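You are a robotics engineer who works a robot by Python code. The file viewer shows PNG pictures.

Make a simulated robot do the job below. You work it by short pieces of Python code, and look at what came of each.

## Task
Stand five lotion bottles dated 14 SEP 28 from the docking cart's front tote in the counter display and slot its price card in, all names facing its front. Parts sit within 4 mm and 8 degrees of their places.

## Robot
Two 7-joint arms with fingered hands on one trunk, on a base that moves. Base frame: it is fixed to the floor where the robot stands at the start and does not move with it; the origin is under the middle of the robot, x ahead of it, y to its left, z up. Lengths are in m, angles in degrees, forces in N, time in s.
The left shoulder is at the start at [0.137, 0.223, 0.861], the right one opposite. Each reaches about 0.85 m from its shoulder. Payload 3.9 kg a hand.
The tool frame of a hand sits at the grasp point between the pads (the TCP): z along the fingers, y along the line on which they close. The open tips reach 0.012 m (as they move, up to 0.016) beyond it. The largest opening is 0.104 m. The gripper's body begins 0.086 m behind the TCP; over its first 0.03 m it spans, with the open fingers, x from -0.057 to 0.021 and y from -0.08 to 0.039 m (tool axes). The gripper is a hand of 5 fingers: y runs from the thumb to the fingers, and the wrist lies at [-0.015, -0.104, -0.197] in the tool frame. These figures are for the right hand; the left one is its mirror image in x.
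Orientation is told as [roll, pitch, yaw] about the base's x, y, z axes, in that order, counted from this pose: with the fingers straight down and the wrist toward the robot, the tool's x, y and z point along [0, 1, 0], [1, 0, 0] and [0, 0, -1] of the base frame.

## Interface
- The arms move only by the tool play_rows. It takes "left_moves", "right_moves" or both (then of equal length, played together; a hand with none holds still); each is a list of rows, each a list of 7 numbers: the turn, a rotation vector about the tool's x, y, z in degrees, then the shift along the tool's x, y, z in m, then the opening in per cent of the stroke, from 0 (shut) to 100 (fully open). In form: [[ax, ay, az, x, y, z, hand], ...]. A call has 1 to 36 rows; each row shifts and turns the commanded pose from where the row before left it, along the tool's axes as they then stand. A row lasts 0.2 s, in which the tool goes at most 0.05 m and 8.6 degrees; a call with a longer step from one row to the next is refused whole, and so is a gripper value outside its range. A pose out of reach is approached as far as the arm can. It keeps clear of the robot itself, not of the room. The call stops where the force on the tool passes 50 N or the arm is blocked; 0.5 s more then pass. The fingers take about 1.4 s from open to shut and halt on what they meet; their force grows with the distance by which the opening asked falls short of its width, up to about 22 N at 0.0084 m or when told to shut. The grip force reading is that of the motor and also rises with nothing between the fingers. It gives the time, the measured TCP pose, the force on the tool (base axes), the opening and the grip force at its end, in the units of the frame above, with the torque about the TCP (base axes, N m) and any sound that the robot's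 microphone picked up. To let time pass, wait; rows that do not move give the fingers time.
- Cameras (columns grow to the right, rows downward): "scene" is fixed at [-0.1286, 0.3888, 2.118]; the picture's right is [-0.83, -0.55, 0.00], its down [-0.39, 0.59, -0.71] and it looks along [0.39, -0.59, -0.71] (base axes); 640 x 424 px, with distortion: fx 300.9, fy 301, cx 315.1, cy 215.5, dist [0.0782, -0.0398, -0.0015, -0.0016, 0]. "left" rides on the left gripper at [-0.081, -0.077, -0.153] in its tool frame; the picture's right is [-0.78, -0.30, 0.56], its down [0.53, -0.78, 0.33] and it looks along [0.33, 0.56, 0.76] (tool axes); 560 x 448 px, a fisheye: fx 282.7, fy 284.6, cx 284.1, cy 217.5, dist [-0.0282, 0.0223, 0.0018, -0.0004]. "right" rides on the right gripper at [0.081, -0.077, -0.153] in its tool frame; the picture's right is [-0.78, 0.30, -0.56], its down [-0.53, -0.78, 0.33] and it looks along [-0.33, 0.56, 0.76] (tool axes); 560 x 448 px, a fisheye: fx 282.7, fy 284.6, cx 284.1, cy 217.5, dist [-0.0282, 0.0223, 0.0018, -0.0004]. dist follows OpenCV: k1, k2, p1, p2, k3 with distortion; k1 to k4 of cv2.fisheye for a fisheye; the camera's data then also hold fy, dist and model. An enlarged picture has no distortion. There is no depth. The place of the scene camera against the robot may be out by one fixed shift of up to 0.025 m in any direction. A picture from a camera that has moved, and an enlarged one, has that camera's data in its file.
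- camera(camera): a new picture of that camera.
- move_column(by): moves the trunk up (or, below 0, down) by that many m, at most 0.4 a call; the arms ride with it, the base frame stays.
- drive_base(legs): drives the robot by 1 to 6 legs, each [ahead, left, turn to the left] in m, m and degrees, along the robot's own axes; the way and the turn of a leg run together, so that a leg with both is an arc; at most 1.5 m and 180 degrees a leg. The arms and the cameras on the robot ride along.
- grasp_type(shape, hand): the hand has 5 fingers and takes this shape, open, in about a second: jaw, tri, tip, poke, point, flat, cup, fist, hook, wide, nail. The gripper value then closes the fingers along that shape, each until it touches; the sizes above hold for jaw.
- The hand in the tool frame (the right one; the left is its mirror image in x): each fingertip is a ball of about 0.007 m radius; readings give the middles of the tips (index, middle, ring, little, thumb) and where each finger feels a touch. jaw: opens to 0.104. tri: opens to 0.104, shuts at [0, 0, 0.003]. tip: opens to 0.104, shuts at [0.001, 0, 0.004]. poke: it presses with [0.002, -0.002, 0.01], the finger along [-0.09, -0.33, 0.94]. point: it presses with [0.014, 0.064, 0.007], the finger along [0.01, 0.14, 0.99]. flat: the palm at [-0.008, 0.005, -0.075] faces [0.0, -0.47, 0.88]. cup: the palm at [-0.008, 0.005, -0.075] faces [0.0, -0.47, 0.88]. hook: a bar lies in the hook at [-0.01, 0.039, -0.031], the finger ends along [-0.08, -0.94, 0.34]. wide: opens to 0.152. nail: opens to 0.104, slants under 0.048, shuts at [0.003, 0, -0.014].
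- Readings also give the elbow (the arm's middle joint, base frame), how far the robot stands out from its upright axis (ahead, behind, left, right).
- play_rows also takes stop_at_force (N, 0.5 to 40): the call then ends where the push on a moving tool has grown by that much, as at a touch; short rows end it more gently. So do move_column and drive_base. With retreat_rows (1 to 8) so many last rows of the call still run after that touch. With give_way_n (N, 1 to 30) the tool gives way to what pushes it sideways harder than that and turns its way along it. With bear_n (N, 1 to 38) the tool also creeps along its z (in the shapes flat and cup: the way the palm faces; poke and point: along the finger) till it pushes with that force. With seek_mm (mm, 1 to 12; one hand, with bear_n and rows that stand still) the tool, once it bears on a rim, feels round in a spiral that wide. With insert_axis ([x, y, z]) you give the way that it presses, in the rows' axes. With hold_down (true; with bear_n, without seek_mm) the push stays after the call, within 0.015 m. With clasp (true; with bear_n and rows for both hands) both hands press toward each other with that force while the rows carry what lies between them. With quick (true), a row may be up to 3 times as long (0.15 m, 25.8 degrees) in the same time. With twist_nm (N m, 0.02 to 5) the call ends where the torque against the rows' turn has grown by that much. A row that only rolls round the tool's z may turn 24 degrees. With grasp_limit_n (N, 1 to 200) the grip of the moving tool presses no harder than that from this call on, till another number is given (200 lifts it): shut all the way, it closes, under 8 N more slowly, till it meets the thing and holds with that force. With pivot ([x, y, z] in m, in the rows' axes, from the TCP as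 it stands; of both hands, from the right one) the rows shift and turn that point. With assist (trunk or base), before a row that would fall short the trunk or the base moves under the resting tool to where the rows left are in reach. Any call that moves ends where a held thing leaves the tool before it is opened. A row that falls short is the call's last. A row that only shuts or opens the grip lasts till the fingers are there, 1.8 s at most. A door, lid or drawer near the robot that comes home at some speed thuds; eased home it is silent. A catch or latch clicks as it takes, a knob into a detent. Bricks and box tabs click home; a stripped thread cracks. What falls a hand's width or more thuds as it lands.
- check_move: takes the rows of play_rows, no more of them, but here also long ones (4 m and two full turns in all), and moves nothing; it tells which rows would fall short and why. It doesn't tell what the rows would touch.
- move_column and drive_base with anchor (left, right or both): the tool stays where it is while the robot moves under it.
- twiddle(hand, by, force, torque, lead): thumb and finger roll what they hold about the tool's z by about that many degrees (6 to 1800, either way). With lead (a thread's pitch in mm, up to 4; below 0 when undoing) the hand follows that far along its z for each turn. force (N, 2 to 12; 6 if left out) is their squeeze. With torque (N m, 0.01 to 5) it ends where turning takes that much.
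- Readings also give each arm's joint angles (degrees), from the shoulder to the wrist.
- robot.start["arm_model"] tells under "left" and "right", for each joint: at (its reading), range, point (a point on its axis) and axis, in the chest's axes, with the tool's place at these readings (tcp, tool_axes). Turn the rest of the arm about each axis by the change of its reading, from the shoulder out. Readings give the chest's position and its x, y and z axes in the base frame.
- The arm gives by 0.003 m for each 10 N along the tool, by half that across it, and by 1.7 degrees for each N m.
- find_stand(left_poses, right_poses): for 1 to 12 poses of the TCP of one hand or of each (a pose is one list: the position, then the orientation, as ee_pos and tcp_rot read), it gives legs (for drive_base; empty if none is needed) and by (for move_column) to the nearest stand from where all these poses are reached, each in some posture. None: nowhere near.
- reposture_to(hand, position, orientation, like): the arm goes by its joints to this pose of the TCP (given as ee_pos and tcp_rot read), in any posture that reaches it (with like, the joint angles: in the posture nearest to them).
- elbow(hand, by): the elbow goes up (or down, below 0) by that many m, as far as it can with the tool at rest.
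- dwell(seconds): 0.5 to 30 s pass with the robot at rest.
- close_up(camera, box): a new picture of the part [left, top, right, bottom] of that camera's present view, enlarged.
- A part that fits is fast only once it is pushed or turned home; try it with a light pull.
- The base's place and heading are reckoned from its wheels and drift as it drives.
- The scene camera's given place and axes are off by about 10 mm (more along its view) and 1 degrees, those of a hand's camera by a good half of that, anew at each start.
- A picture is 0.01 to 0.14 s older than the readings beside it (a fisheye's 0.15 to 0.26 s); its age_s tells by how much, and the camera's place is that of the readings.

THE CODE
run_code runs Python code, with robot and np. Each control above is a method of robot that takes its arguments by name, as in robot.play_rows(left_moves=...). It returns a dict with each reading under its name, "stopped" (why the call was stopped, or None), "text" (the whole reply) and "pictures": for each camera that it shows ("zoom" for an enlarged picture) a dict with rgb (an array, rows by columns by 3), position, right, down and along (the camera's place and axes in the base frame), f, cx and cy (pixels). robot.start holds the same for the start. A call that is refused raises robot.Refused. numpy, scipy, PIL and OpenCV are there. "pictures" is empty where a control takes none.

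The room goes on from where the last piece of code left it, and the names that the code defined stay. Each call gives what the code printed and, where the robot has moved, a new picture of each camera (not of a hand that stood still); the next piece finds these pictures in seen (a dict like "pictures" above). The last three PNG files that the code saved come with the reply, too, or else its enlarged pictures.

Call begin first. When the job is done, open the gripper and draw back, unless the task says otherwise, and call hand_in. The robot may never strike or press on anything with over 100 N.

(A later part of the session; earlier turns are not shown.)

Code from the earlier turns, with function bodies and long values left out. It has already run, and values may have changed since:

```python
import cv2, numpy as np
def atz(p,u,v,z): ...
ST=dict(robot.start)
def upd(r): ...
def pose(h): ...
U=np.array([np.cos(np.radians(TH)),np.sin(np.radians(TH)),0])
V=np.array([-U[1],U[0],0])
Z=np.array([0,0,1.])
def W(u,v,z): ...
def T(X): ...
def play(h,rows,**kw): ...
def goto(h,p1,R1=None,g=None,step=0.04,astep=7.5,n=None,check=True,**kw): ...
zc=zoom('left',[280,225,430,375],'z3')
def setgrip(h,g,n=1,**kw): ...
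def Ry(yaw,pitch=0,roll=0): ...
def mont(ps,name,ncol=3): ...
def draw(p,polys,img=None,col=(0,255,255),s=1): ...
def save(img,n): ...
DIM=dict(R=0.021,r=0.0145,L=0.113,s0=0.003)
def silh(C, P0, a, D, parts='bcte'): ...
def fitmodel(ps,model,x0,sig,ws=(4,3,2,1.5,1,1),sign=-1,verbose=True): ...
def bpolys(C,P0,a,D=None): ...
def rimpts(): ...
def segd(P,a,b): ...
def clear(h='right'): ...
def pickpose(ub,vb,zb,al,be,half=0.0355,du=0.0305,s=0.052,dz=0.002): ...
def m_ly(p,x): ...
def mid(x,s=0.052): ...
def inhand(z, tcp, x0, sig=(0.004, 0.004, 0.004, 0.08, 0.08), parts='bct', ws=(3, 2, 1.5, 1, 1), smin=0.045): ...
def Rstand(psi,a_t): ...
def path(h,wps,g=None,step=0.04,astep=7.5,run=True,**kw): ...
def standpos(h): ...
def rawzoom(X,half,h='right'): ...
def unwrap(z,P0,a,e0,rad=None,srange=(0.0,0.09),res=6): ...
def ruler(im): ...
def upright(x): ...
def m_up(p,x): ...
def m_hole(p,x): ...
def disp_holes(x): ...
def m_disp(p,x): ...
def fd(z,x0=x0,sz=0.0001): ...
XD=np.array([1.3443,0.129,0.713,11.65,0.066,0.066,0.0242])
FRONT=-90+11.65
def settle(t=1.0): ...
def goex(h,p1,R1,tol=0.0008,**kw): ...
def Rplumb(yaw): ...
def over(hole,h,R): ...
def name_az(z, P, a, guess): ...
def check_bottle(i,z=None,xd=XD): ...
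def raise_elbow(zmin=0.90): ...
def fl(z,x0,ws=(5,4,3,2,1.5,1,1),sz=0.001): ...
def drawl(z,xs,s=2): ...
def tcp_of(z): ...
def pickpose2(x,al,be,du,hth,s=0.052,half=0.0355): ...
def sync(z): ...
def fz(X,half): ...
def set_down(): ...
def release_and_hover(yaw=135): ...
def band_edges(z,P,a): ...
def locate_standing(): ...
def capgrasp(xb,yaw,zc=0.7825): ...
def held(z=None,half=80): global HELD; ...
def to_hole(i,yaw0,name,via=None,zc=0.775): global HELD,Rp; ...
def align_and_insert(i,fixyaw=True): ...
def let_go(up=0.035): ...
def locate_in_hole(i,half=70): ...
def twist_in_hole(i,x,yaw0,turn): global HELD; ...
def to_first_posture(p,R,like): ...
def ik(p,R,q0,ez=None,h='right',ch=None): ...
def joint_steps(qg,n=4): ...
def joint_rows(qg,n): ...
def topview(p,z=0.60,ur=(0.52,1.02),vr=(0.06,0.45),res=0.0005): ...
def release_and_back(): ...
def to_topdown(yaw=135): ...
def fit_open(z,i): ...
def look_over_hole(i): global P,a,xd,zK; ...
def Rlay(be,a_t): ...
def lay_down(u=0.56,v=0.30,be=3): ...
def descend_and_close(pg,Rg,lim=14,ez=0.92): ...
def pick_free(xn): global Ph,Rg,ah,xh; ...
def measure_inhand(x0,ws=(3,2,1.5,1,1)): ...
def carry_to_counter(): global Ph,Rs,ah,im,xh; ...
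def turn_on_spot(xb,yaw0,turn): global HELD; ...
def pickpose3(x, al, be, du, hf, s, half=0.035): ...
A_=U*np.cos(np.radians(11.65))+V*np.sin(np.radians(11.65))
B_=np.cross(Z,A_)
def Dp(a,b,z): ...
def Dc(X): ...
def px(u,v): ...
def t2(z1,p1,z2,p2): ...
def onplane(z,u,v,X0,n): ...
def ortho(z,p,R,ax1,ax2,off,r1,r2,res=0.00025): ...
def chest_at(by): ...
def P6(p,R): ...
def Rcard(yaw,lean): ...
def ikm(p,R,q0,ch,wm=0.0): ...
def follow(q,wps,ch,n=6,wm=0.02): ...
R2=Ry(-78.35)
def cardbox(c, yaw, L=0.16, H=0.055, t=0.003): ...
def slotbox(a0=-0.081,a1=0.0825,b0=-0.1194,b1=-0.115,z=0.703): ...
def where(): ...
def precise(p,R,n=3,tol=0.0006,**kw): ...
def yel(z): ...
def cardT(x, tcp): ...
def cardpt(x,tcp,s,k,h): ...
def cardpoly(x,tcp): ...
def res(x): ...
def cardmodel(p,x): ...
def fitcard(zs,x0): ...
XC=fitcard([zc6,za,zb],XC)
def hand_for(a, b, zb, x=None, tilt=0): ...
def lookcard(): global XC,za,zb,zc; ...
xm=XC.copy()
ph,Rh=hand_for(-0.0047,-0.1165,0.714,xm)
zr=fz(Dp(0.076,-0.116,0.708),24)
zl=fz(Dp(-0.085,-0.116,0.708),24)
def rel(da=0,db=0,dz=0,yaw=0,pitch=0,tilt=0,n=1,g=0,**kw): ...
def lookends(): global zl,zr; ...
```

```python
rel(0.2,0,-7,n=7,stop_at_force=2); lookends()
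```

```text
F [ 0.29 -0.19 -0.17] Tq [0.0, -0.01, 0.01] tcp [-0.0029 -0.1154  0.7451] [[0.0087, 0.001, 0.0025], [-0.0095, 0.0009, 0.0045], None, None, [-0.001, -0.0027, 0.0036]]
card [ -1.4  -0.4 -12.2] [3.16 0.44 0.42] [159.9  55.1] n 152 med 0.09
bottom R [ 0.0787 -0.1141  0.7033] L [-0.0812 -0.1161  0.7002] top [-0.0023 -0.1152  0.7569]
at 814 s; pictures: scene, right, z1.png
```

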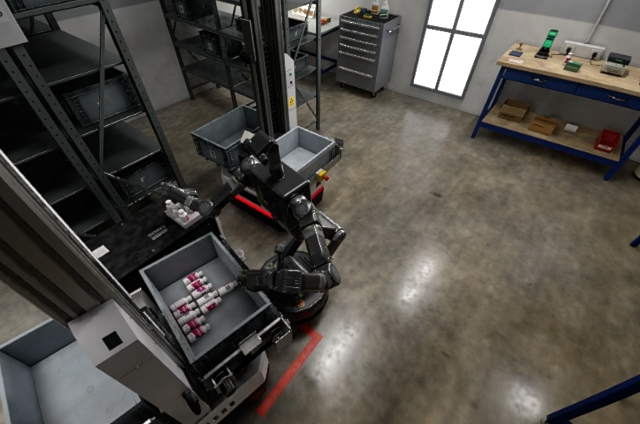

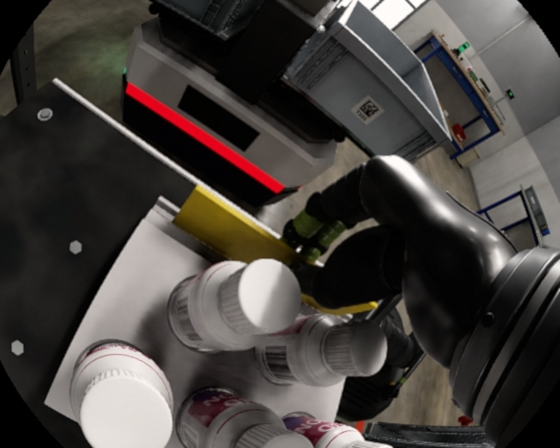

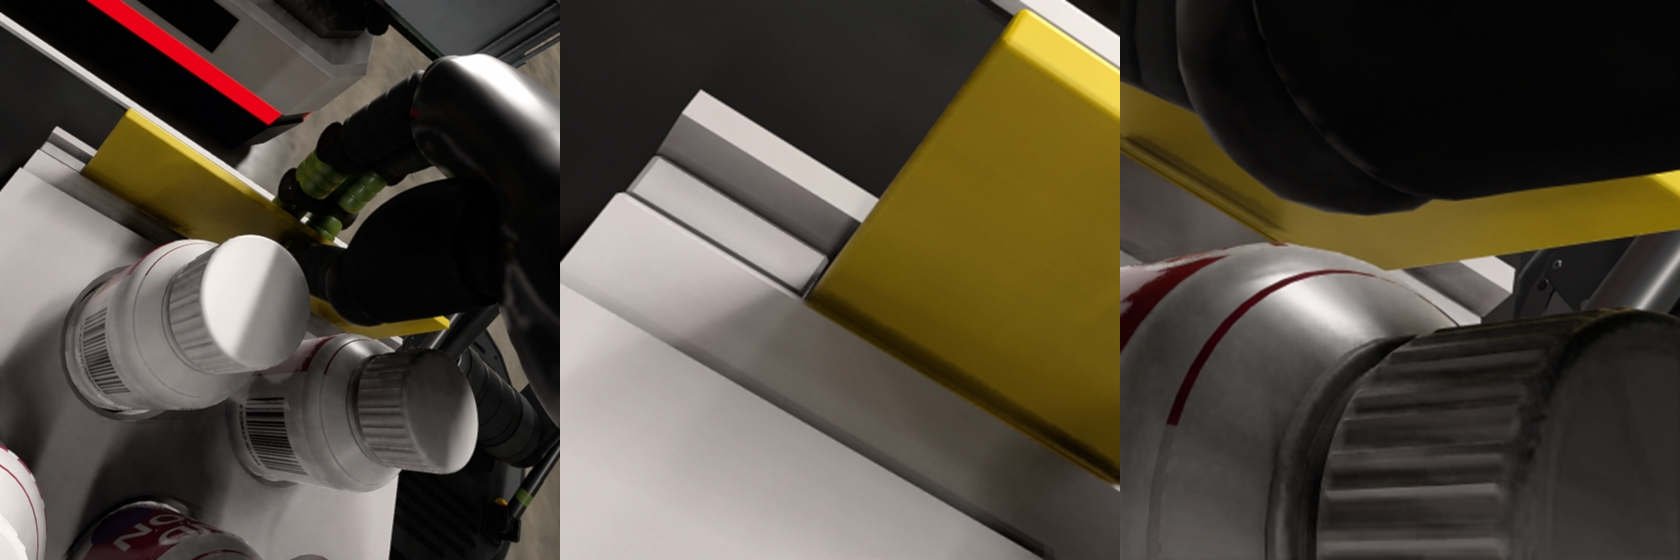

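```python
rel(-0.5,-0.8,0,pitch=0.7,yaw=-0.2,n=2,stop_at_force=2); rel(0,0,-5,n=5,stop_at_force=2); lookends()
```

```text
F [ 0.34  0.08 -0.23] Tq [-0.01, -0.01, 0.03] tcp [-0.0034 -0.117   0.7443] [[0.009, 0.0009, 0.004], [-0.0088, 0.0004, 0.0043], None, None, [-0.0001, -0.0029, 0.0037]]
F [ 0.01  0.12 -0.06] Tq [-0.01, 0.02, -0.03] tcp [-0.0049 -0.1159  0.7402] [[0.0089, 0.0012, 0.003], [-0.0094, 0.0013, 0.0039], None, None, [0.0002, -0.0032, 0.0035]]
card [ -1.1  -0.4 -12.3] [ 1.52 -0.2   1.2 ] [160.   54.9] n 158 med 0.09
bottom R [ 0.0753 -0.1189  0.6976] L [-0.0847 -0.1186  0.6983] top [-0.0044 -0.1173  0.7528]
at 818 s; pictures: scene, right, z1.png
```

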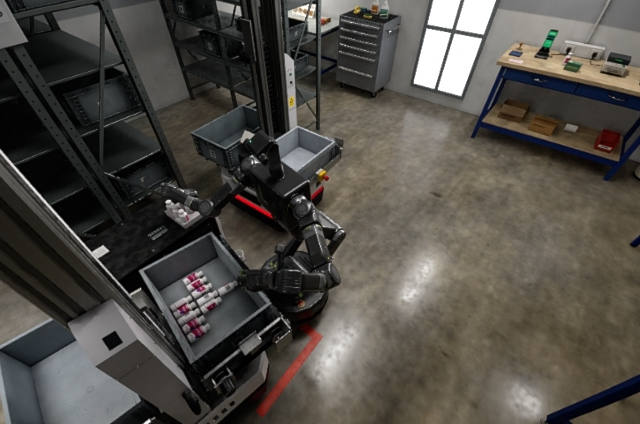

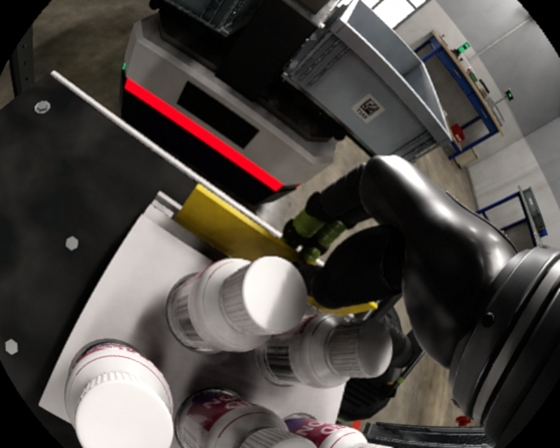

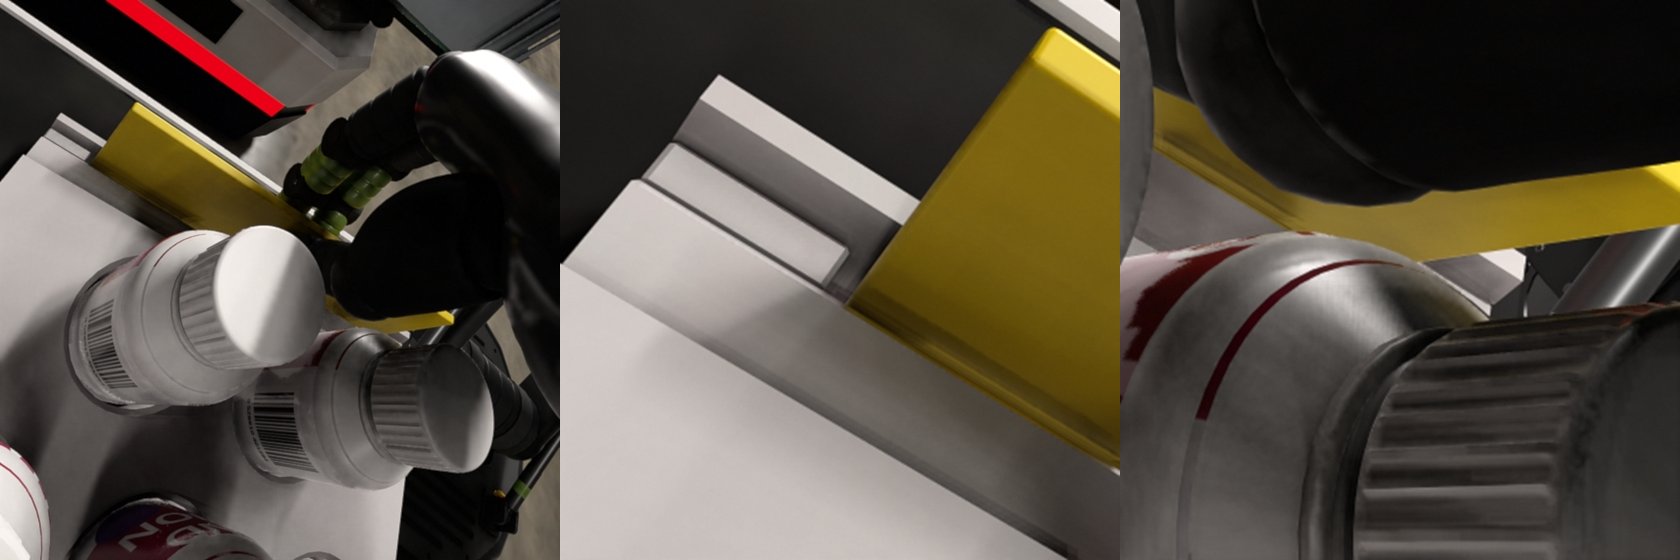

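```python
rel(0.2,0,0,tilt=1.5,n=3,stop_at_force=2); r=rel(0,0,-7,n=7,stop_at_force=1.5); lookends(); print(r['stopped'])
```

```text
F [-0.01  0.04 -0.39] Tq [-0.03, 0.02, -0.06] tcp [-0.0046 -0.116   0.7399] [[0.0086, 0.0015, 0.0031], [-0.0086, 0.001, 0.0041], None, None, [-0.0009, -0.003, 0.0032]]
F [ 0.26 -0.03 -0.27] Tq [0.0, -0.02, -0.03] tcp [-0.0047 -0.1172  0.7319] [[0.0089, 0.0011, 0.0035], [-0.01, 0.0005, 0.0042], None, None, [0.0003, -0.0033, 0.0034]]
card [ -1.2  -0.5 -12.4] [ 1.41 -0.04  1.  ] [160.  55.] n 115 med 0.11
bottom R [ 0.076  -0.1177  0.6879] L [-0.084  -0.1179  0.6877] top [-0.0041 -0.1174  0.7428]
None
at 822 s; pictures: scene, right, z1.png
```

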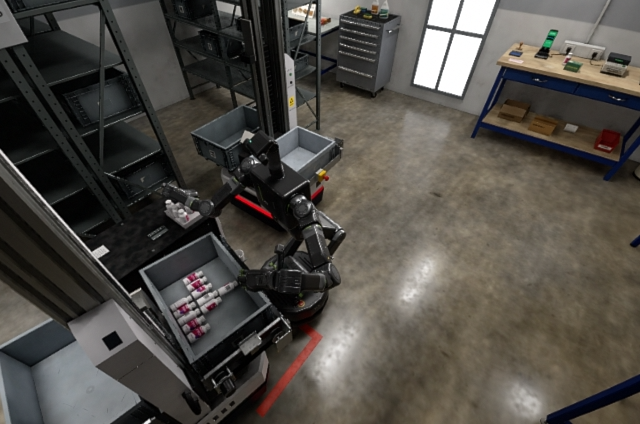

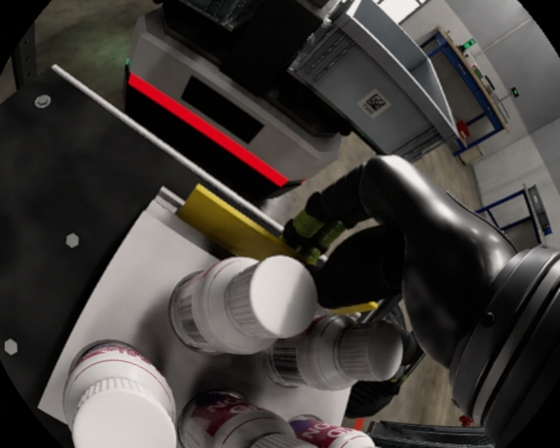

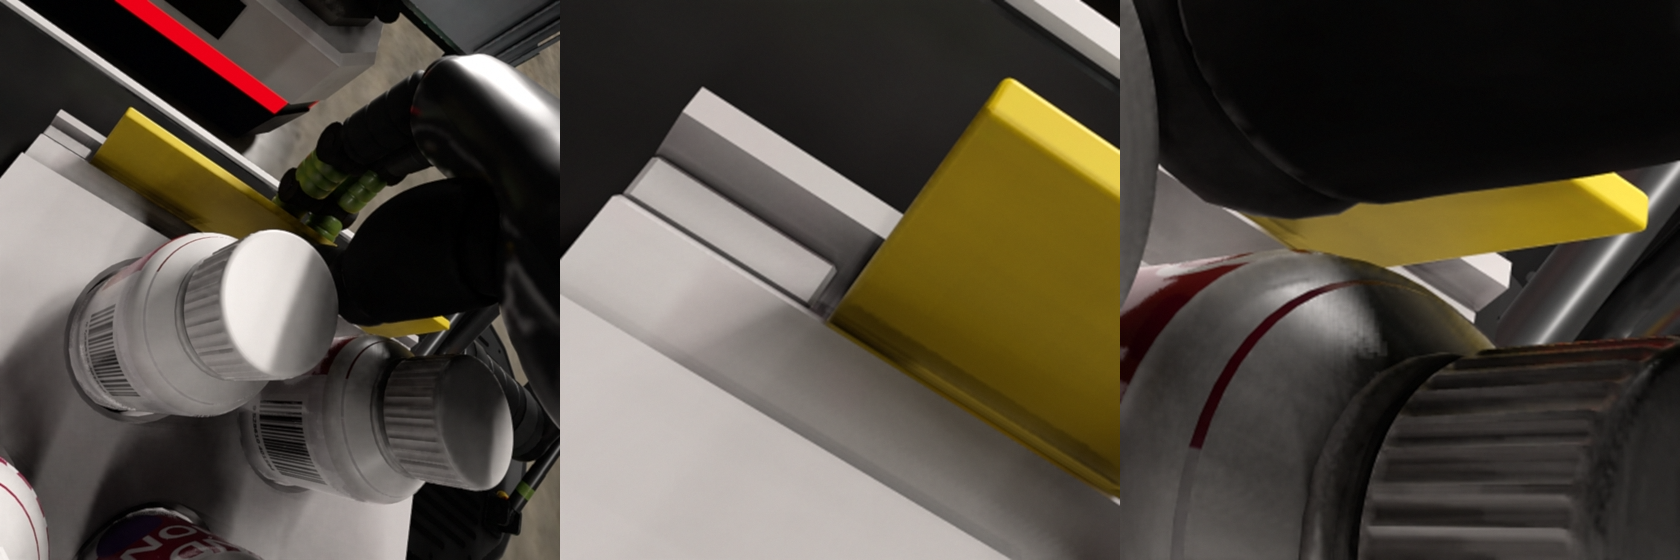

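```python
r=rel(0,0,-8,n=12,stop_at_force=1.5); print(r['stopped']); lookends()
```

```text
STOPPED stopped in row 4 (right hand): the force on the tool changed by as much as was asked; the commanded pose now lies on the row's line, as far along as the tool got
F [ 0.09 -0.07  0.07] Tq [-0.01, 0.03, 0.01] tcp [-0.0038 -0.117   0.7337] [[0.0077, 0.0008, 0.0044], [-0.0092, 0.0013, 0.003], None, None, [-0.0001, -0.0035, 0.0025]]
stopped in row 4 (right hand): the force on the tool changed by as much as was asked; the commanded pose now lies on the row's line, as far along as the tool got
card [ -1.4  -0.5 -12.3] [ 1.25 -0.24  1.35] [160.  55.] n 112 med 0.12
bottom R [ 0.0769 -0.1179  0.6887] L [-0.0831 -0.1172  0.689 ] top [-0.003  -0.117   0.7438]
at 824 s; pictures: scene, z1.png
```

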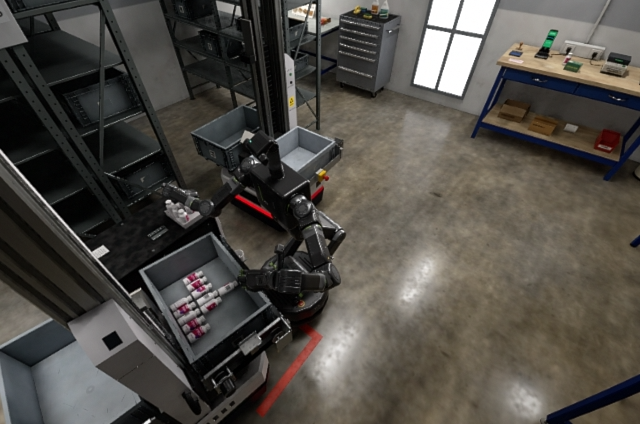

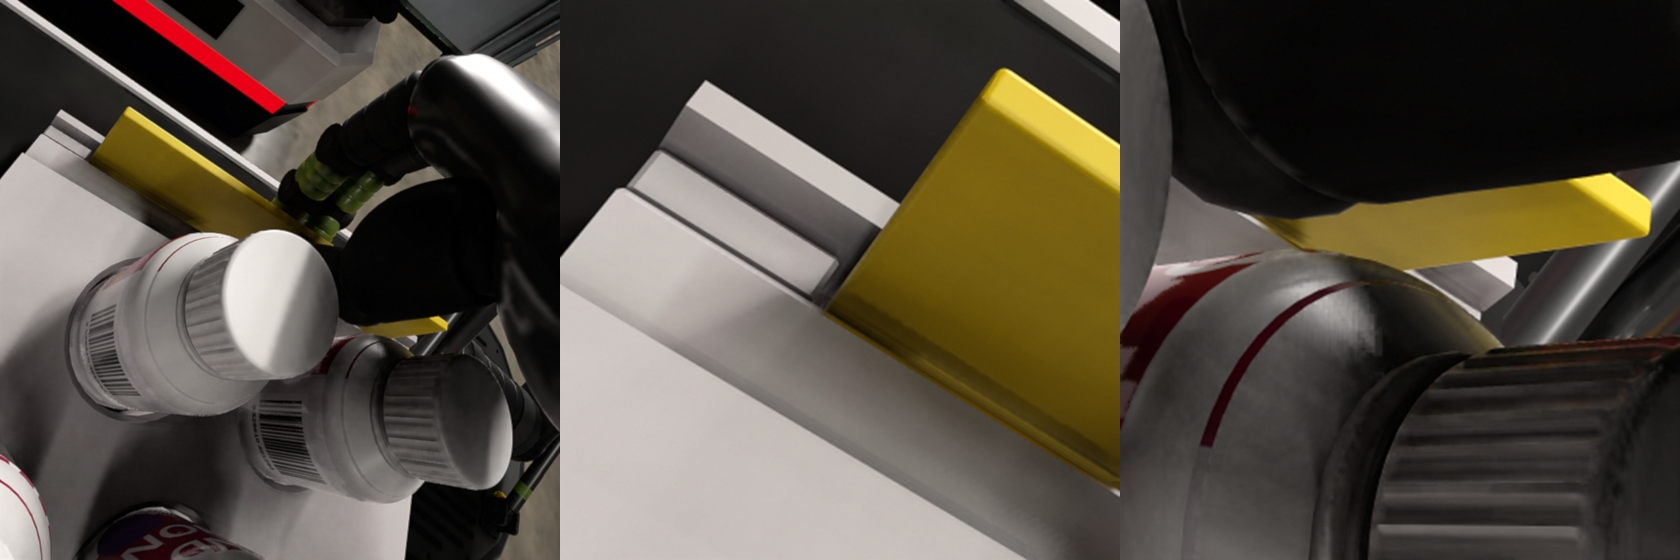

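```python
setgrip('right',9); settle(0.7); print(ST['right_fingertips'],ST.get('right_touch'),ST['right_mean force'])
z_rel=fz(Dp(0.076,-0.116,0.706),24)
r=rel(0,0,30,n=10,g=9,stop_at_force=2)
z_up=fz(Dp(-0.004,-0.116,0.72),130)
mont([zr,z_rel,z_up],'z1')
```

```text
[[0.0084, 0.0117, 0.0046], [-0.009, 0.0108, 0.004], [-0.0251, -0.0073, -0.0551], [-0.0359, -0.0073, -0.0626], [-0.0003, -0.0129, 0.0037]] [[0.0077, 0.0008, 0.0044], [-0.0092, 0.0013, 0.003], None, None, [-0.0001, -0.0035, 0.0025]] [-0.32, -0.08, -0.19]
F [ 0.04  0.03 -0.07] Tq [0.02, -0.01, 0.01] tcp [-0.0024 -0.1179  0.7616] [[0.0077, 0.0008, 0.0044], [-0.0092, 0.0013, 0.003], None, None, [-0.0001, -0.0035, 0.0025]]
at 830 s; pictures: scene, right, z1.png
```

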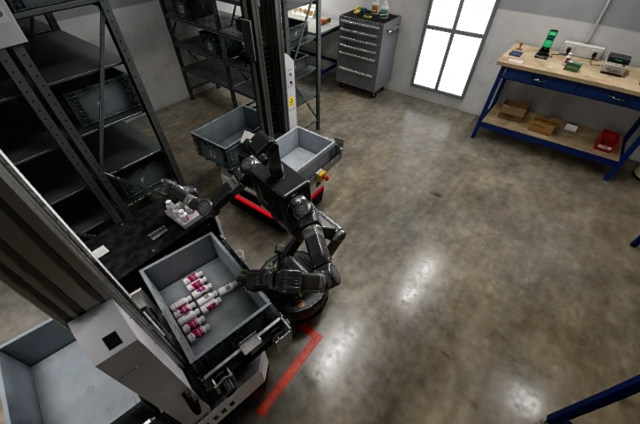

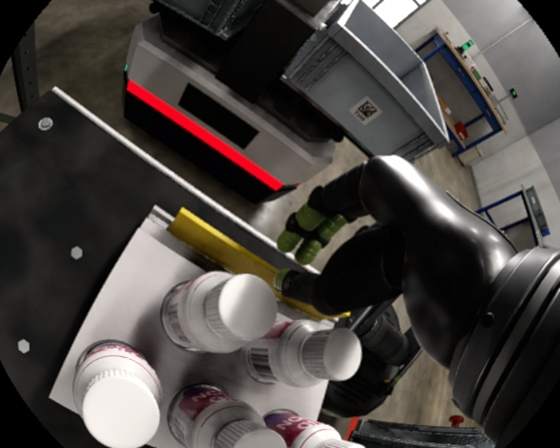

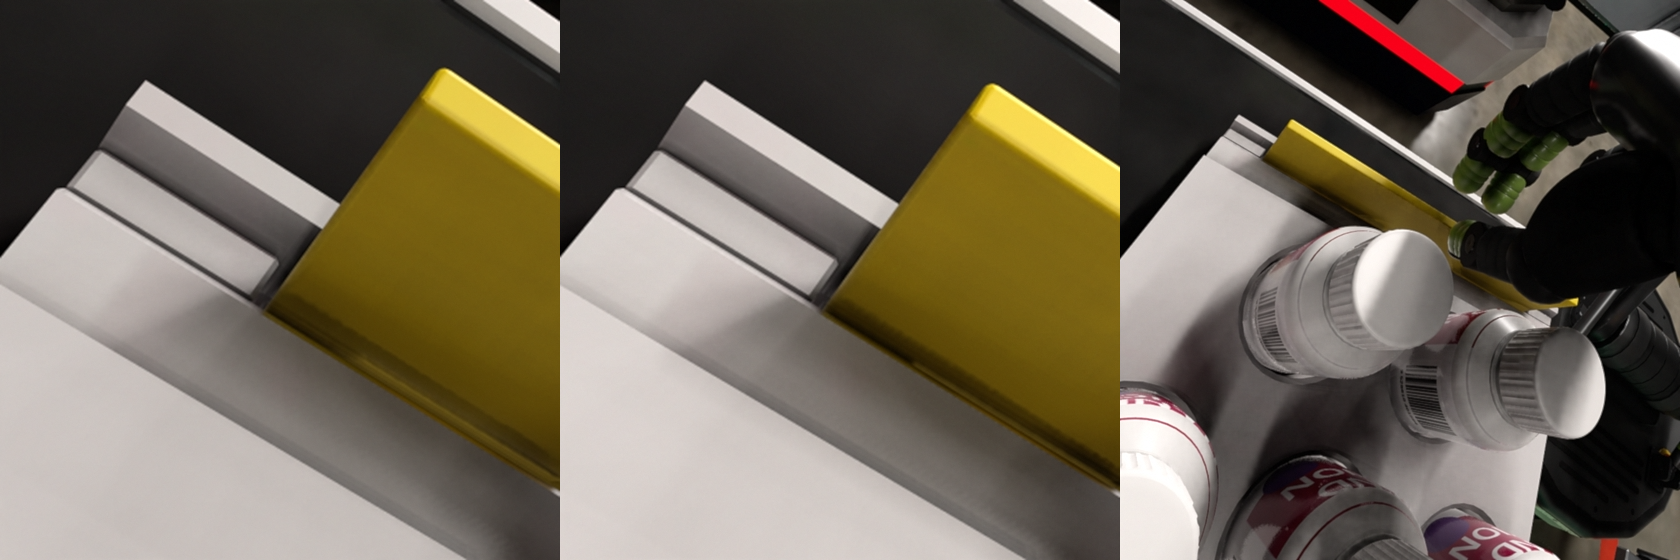

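```python
ST.pop('right_touch',None)
rel(0,0,60,n=10,g=9,stop_at_force=3) if False else play('right',[[0,0,0,0,0,-0.007,9]]*10,stop_at_force=3)
settle(0.8); ztop=fz(Dp(-0.004,-0.07,0.73),120); print(Dc(pose('right')[0]))
path('right',[(Dp(-0.004,-0.117,0.88),R2),(Dp(0,-0.06,0.91),Ry(-30)),(Dp(0,-0.04,0.92),Ry(20))],step=0.03,astep=6); print(ST['right_joint angles']); clear()
path('right',[(W(1.38,0.03,0.92),Ry(60))],step=0.03,astep=6); print(ST['right_joint angles']); clear()
save(draw(ztop,[],s=2),'z1')
```

```text
[-0.0025 -0.118   0.8315]
rows 20
[65.2, 3.1, 63.1, 107.0, -50.9, -88.5, -19.7]
  sh [ 0.9714 -0.249   1.1151] elb [1.0001 0.0392 0.9609] wr [1.2591 0.0395 1.1184] rim dist upper 0.184 fore 0.184 cam [1.2512 0.1417 1.0734]
rows 7
[63.5, 19.9, 73.2, 106.2, -25.0, -111.3, -64.0]
  sh [ 0.9716 -0.2492  1.115 ] elb [1.0949 0.0139 0.9624] wr [ 1.3412 -0.07    1.1179] rim dist upper 0.203 fore 0.203 cam [1.2717 0.003  1.0726]
at 840 s; pictures: scene, right, z1.png
```

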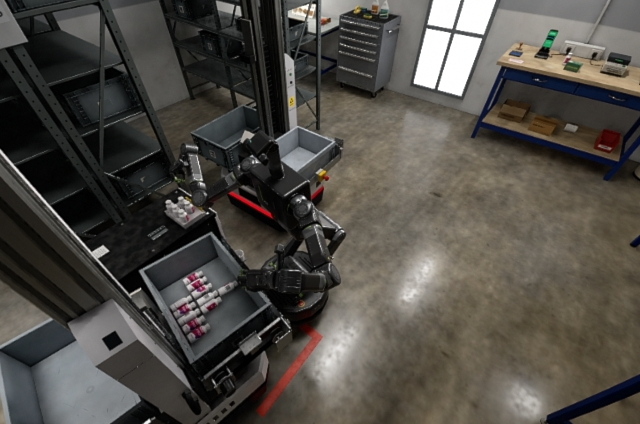

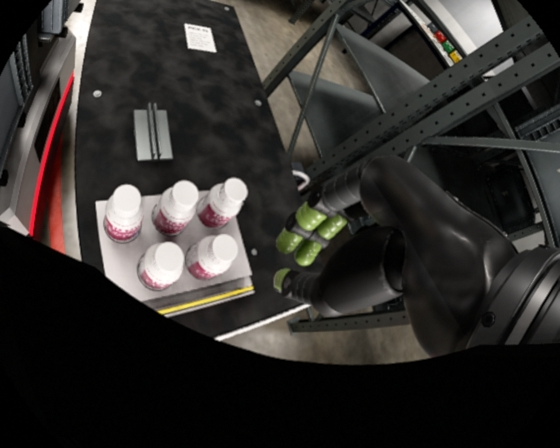

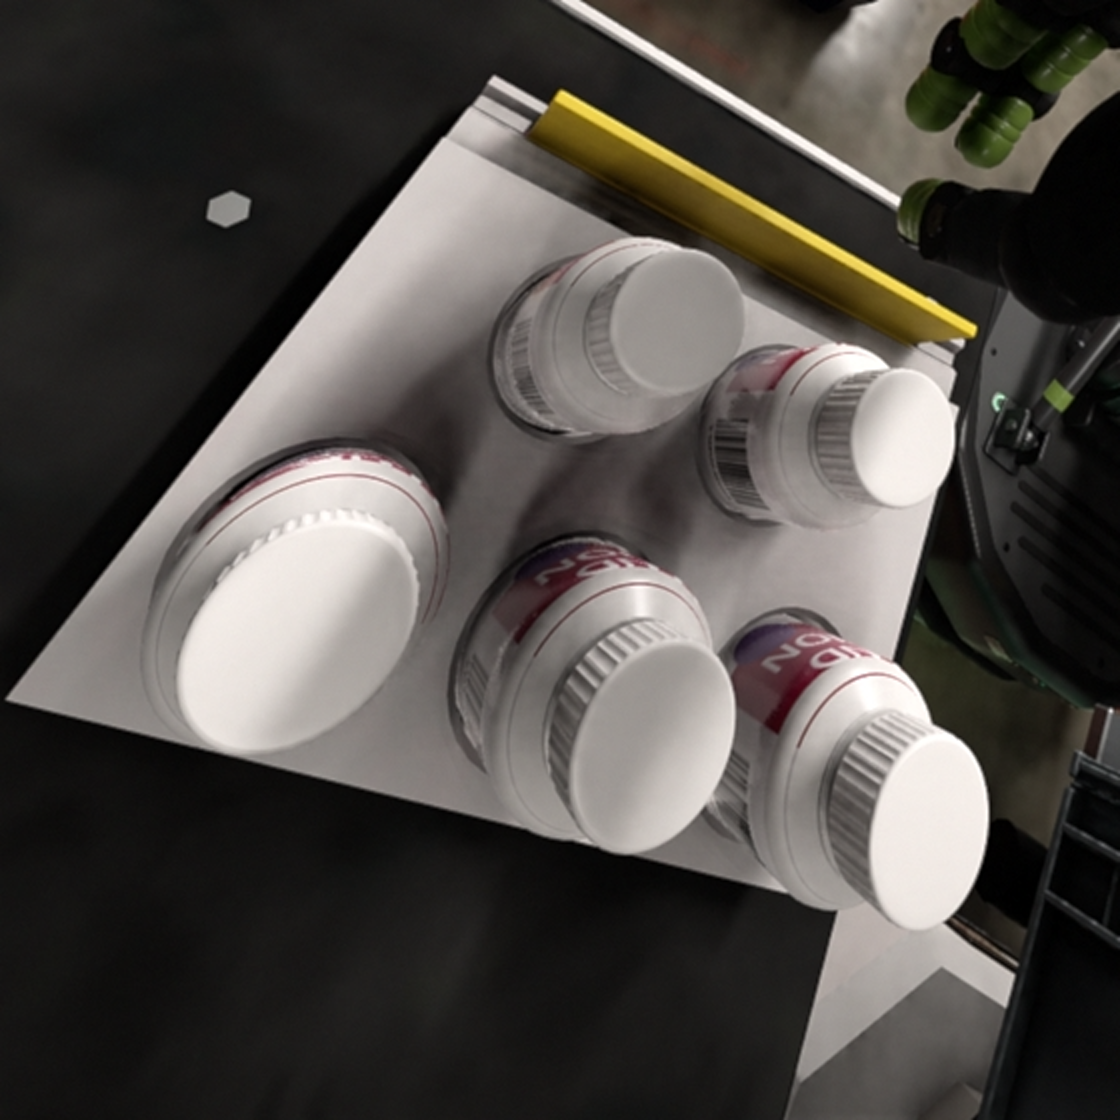

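```python
r=upd(robot.elbow(hand='right',by=-0.1)); print(r['stopped'],ST['right_joint angles']); clear()
```

```text
None [53.5, 23.1, 68.6, 106.2, -13.7, -114.7, -53.1]
  sh [ 0.9707 -0.2515  1.1155] elb [ 1.111  -0.0229  0.9263] wr [ 1.3401 -0.0718  1.1186] rim dist upper 0.191 fore 0.191 cam [1.2718 0.0036 1.0726]
at 841 s; pictures: scene
```

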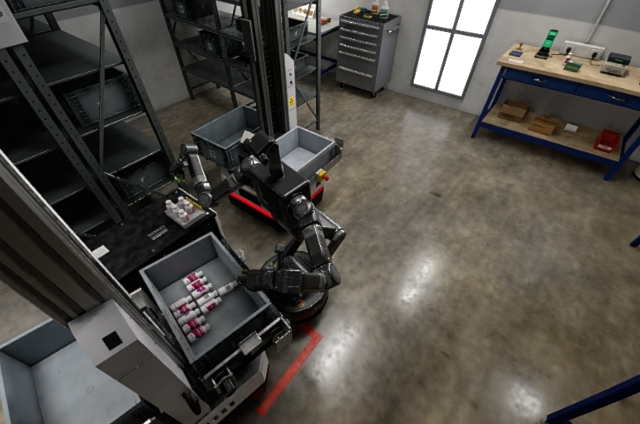

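```python
goto('right',W(1.39,0.02,0.91),Ry(60,-25),step=0.02,astep=5); print(ST['right_joint angles']); clear()
r=upd(robot.elbow(hand='right',by=-0.1)); print(r['stopped'],ST['right_joint angles']); clear()
goto('right',W(1.40,-0.02,0.87),Ry(90,-25),step=0.02,astep=5); print(ST['right_joint angles']); clear()
settle(1.0); zf=fz(Dp(0,-0.07,0.74),100); save(draw(zf,[],s=2),'z1')
```

```text
[52.7, 16.1, 87.5, 116.5, 9.2, -104.6, -64.0]
  sh [ 0.9702 -0.2514  1.1158] elb [ 1.0748 -0.0195  0.9085] wr [ 1.3137 -0.1461  1.0454] rim dist upper 0.160 fore 0.160 cam [ 1.2522 -0.0571  1.0168]
None [25.9, 19.3, 77.5, 116.5, 29.4, -94.9, -37.8]
  sh [ 0.9712 -0.2507  1.1149] elb [ 1.0953 -0.1354  0.8339] wr [ 1.3145 -0.1454  1.043 ] rim dist upper 0.212 fore 0.212 cam [ 1.2522 -0.0584  1.0158]
[7.5, 31.3, 83.6, 94.0, 64.0, -100.2, -55.0]
  sh [ 0.9706 -0.2514  1.1146] elb [ 1.1574 -0.2326  0.8454] wr [ 1.4134 -0.1998  1.0042] rim dist upper 0.326 fore 0.326 cam [ 1.3185 -0.1534  0.9762]
at 848 s; pictures: scene, right, z1.png
```

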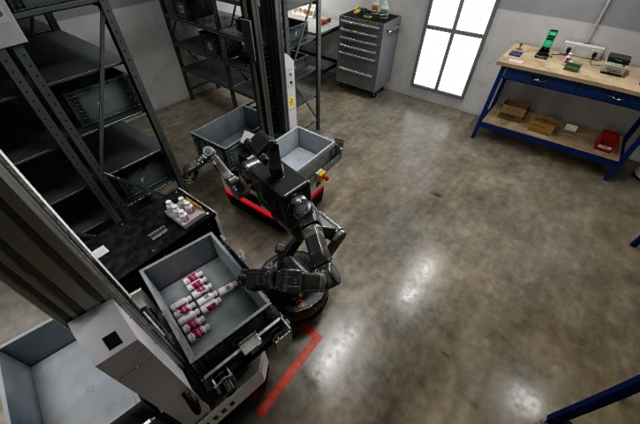

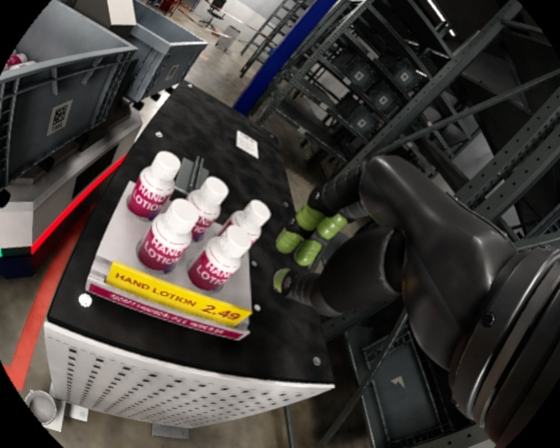

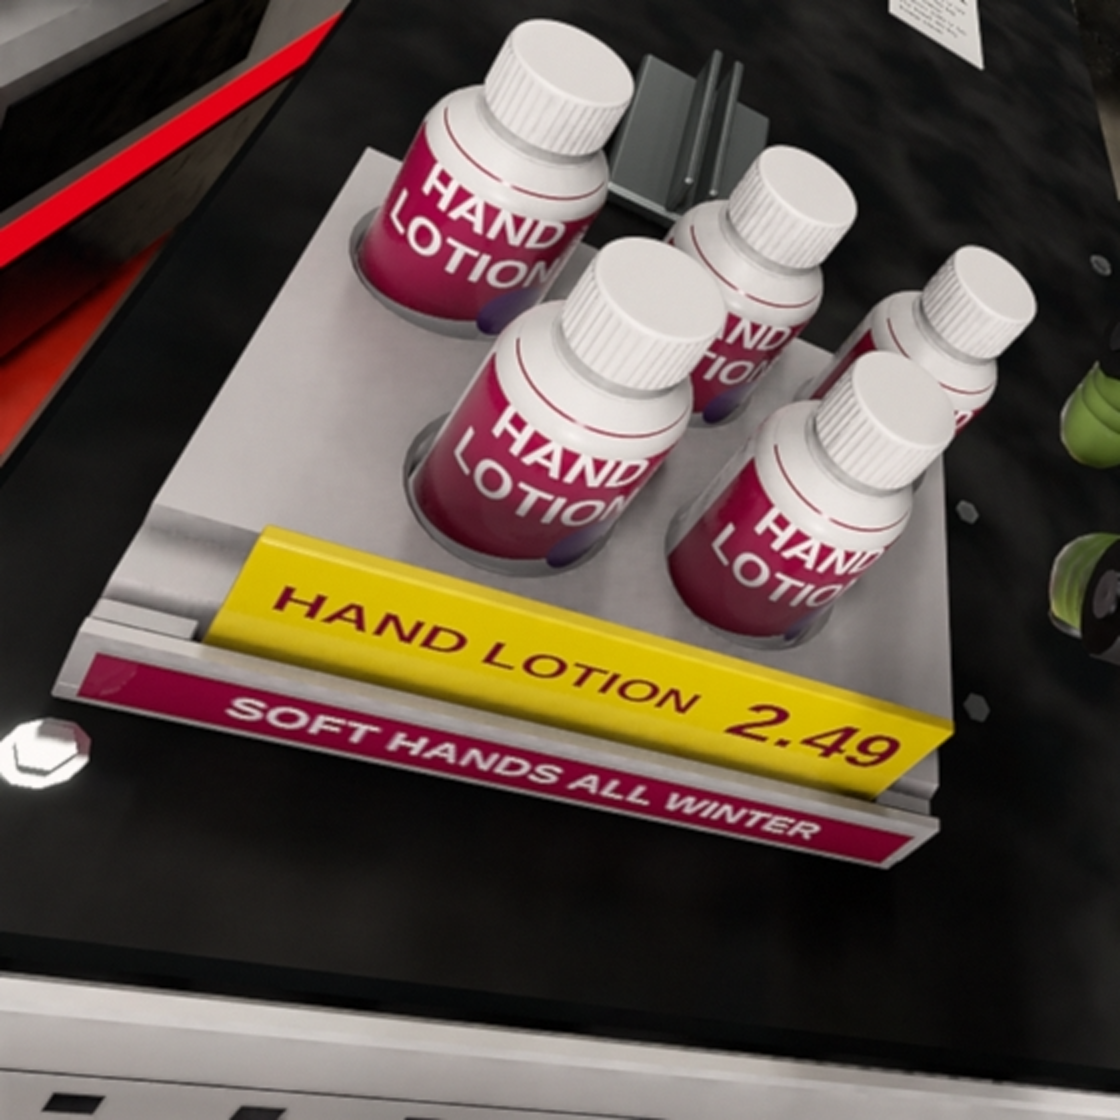

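```python
print(Dc(zf['position']))
RES={}
def chk(i,half=45):
    h=T(disp_holes(XD)[i]); z=fz(W(h[0],h[1],0.755),half)
    m=lambda p,x: silh(p['position'],*upright(x),dict(DIM,smin=0.035),'bct')
    x=fitmodel([z],m,[h[0],h[1],0.689,0,0],[.004,.004,.002,.004,.004],ws=(4,3,2,1.5,1,1),sign=0)
    v=z['position']-W(x[0],x[1],0.75); az=np.degrees(np.arctan2(v@V,v@U))
    e=band_edges(z,*upright(x)); print(i,np.round(x,4),'off',np.round((x[:2]-h[:2])*1000,1),'view az rel front %.1f'%(az-FRONT),[(a,round(c-FRONT,1)) for a,b,c in e])
    RES[i]=(z,x); return z,x
ims=[];un=[]
for i in (0,3,4):
    z,x=chk(i); ims.append(draw(z,bpolys(z['position'],*upright(x)))); un.append(ruler(unwrap(z,*upright(x),-B_)))
mont(ims,'z1'); mont(un,'z2',1); settle(0.5)
```

```text
[-0.0851 -0.2759  0.9708]
   fit n 41 of 41 median mm 0.07
0 [ 1.2785  0.1159  0.6874 -0.0014 -0.0008] off [-1.1  0.3] view az rel front -3.7 [('right', np.float64(-42.9)), ('left', np.float64(127.1)), ('right', np.float64(-24.4))]
   fit n 41 of 41 median mm 0.03
3 [ 1.3247  0.0581  0.6872 -0.0002 -0.0005] off [-0.6  0.4] view az rel front -13.8 [('left', np.float64(2.6)), ('right', np.float64(-42.9)), ('left', np.float64(128.1)), ('right', np.float64(-27.9))]
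   fit n 39 of 41 median mm 0.11
4 [ 1.3874  0.0704  0.6871  0.0004 -0.0004] off [-2.5 -0.7] view az rel front -28.8 [('left', np.float64(2.1)), ('right', np.float64(-50.9)), ('left', np.float64(117.1)), ('right', np.float64(-41.4))]
at 848 s; pictures: scene, z1.png, z2.png
```

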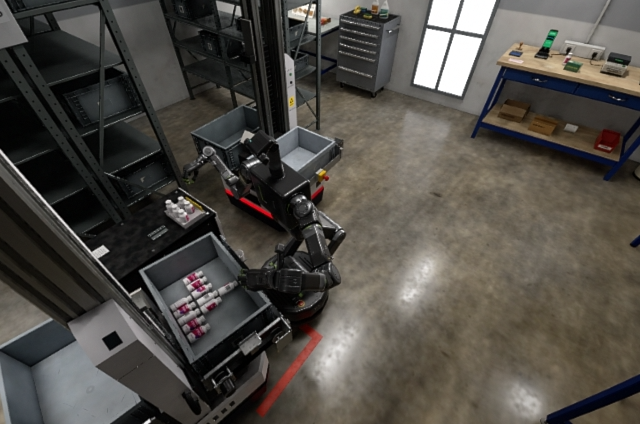

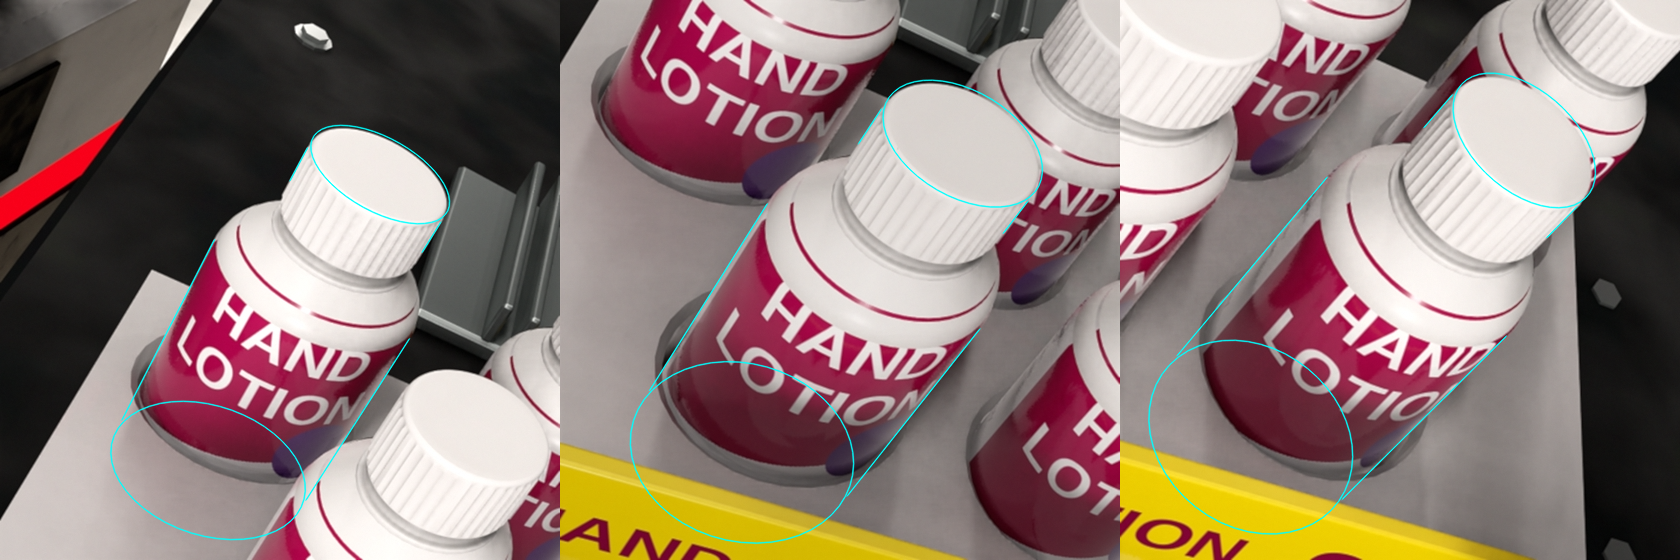

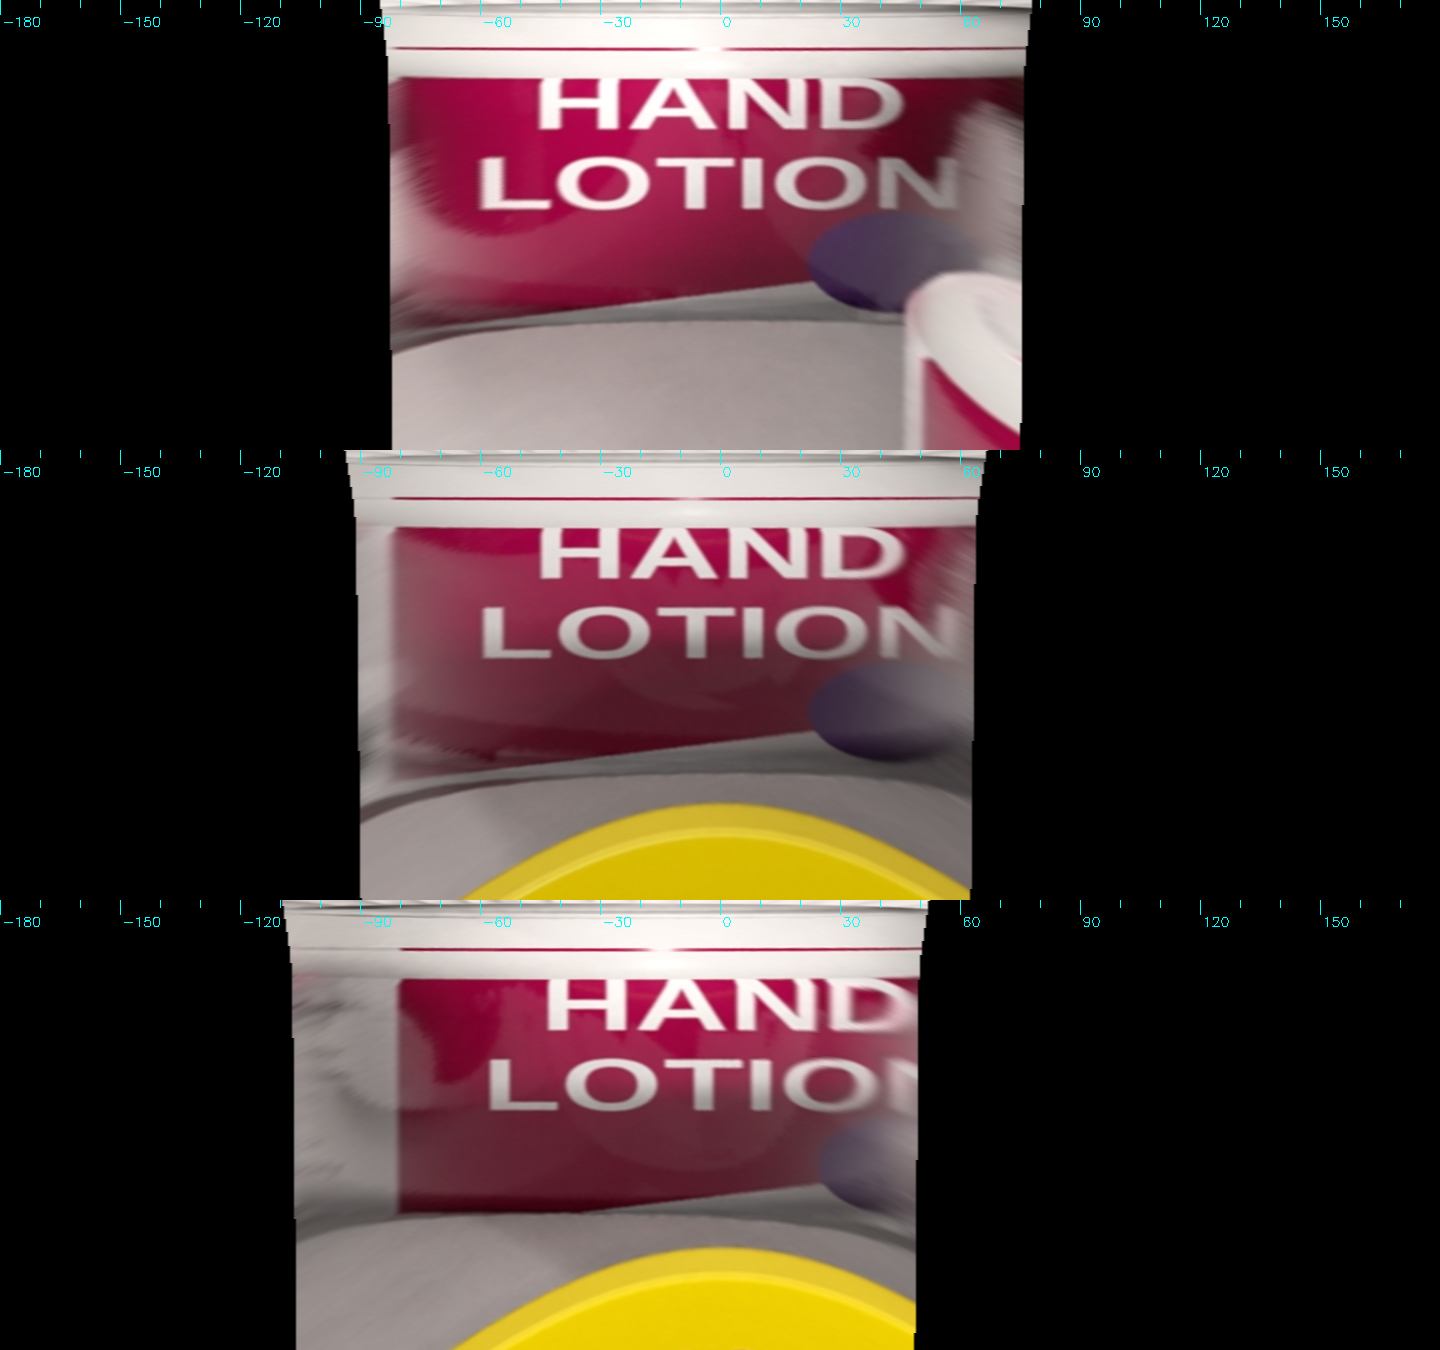

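```python
p,R=pose('right')
goto('right',p+A_*0.09+B_*0.04+Z*0.02,Ry(90,-20),step=0.02,astep=5); print(ST['right_joint angles'],T(pose('right')[0])); clear(); settle(1.0)
ims=[];un=[]
for i in (1,2,4):
    z,x=chk(i); ims.append(draw(z,bpolys(z['position'],*upright(x)))); un.append(ruler(unwrap(z,*upright(x),-B_)))
print(Dc(z['position']))
mont(ims,'z1'); mont(un,'z2',1)
```

```text
[13.7, 48.6, 71.0, 69.1, 59.7, -92.4, -57.9] [1.4798 0.0375 0.8891]
  sh [ 0.971  -0.2513  1.1145] elb [ 1.2282 -0.2078  0.9154] wr [ 1.4935 -0.1298  1.0393] rim dist upper 0.360 fore 0.362 cam [ 1.3987 -0.0867  1.0071]
   fit n 39 of 41 median mm 0.08
1 [ 1.3457  0.1291  0.6873 -0.0004 -0.0004] off [1.4 0.1] view az rel front 1.8 [('left', np.float64(28.6)), ('right', np.float64(-43.9)), ('left', np.float64(127.1)), ('right', np.float64(-19.4))]
   fit n 38 of 41 median mm 0.15
2 [ 1.4088  0.1424  0.6869 -0.0031 -0.0011] off [-0.2  0. ] view az rel front -14.1 [('left', np.float64(13.6)), ('right', np.float64(215.6)), ('left', np.float64(65.1)), ('right', np.float64(-45.4)), ('left', np.float64(124.6))]
   fit n 41 of 41 median mm 0.05
4 [ 1.39    0.0699  0.6874 -0.0013 -0.0008] off [ 0.1 -1.1] view az rel front -8.6 [('left', np.float64(7.6)), ('right', np.float64(-41.9))]
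[ 0.0086 -0.2276  1.0028]
at 851 s; pictures: scene, right, z1.png, z2.png
```

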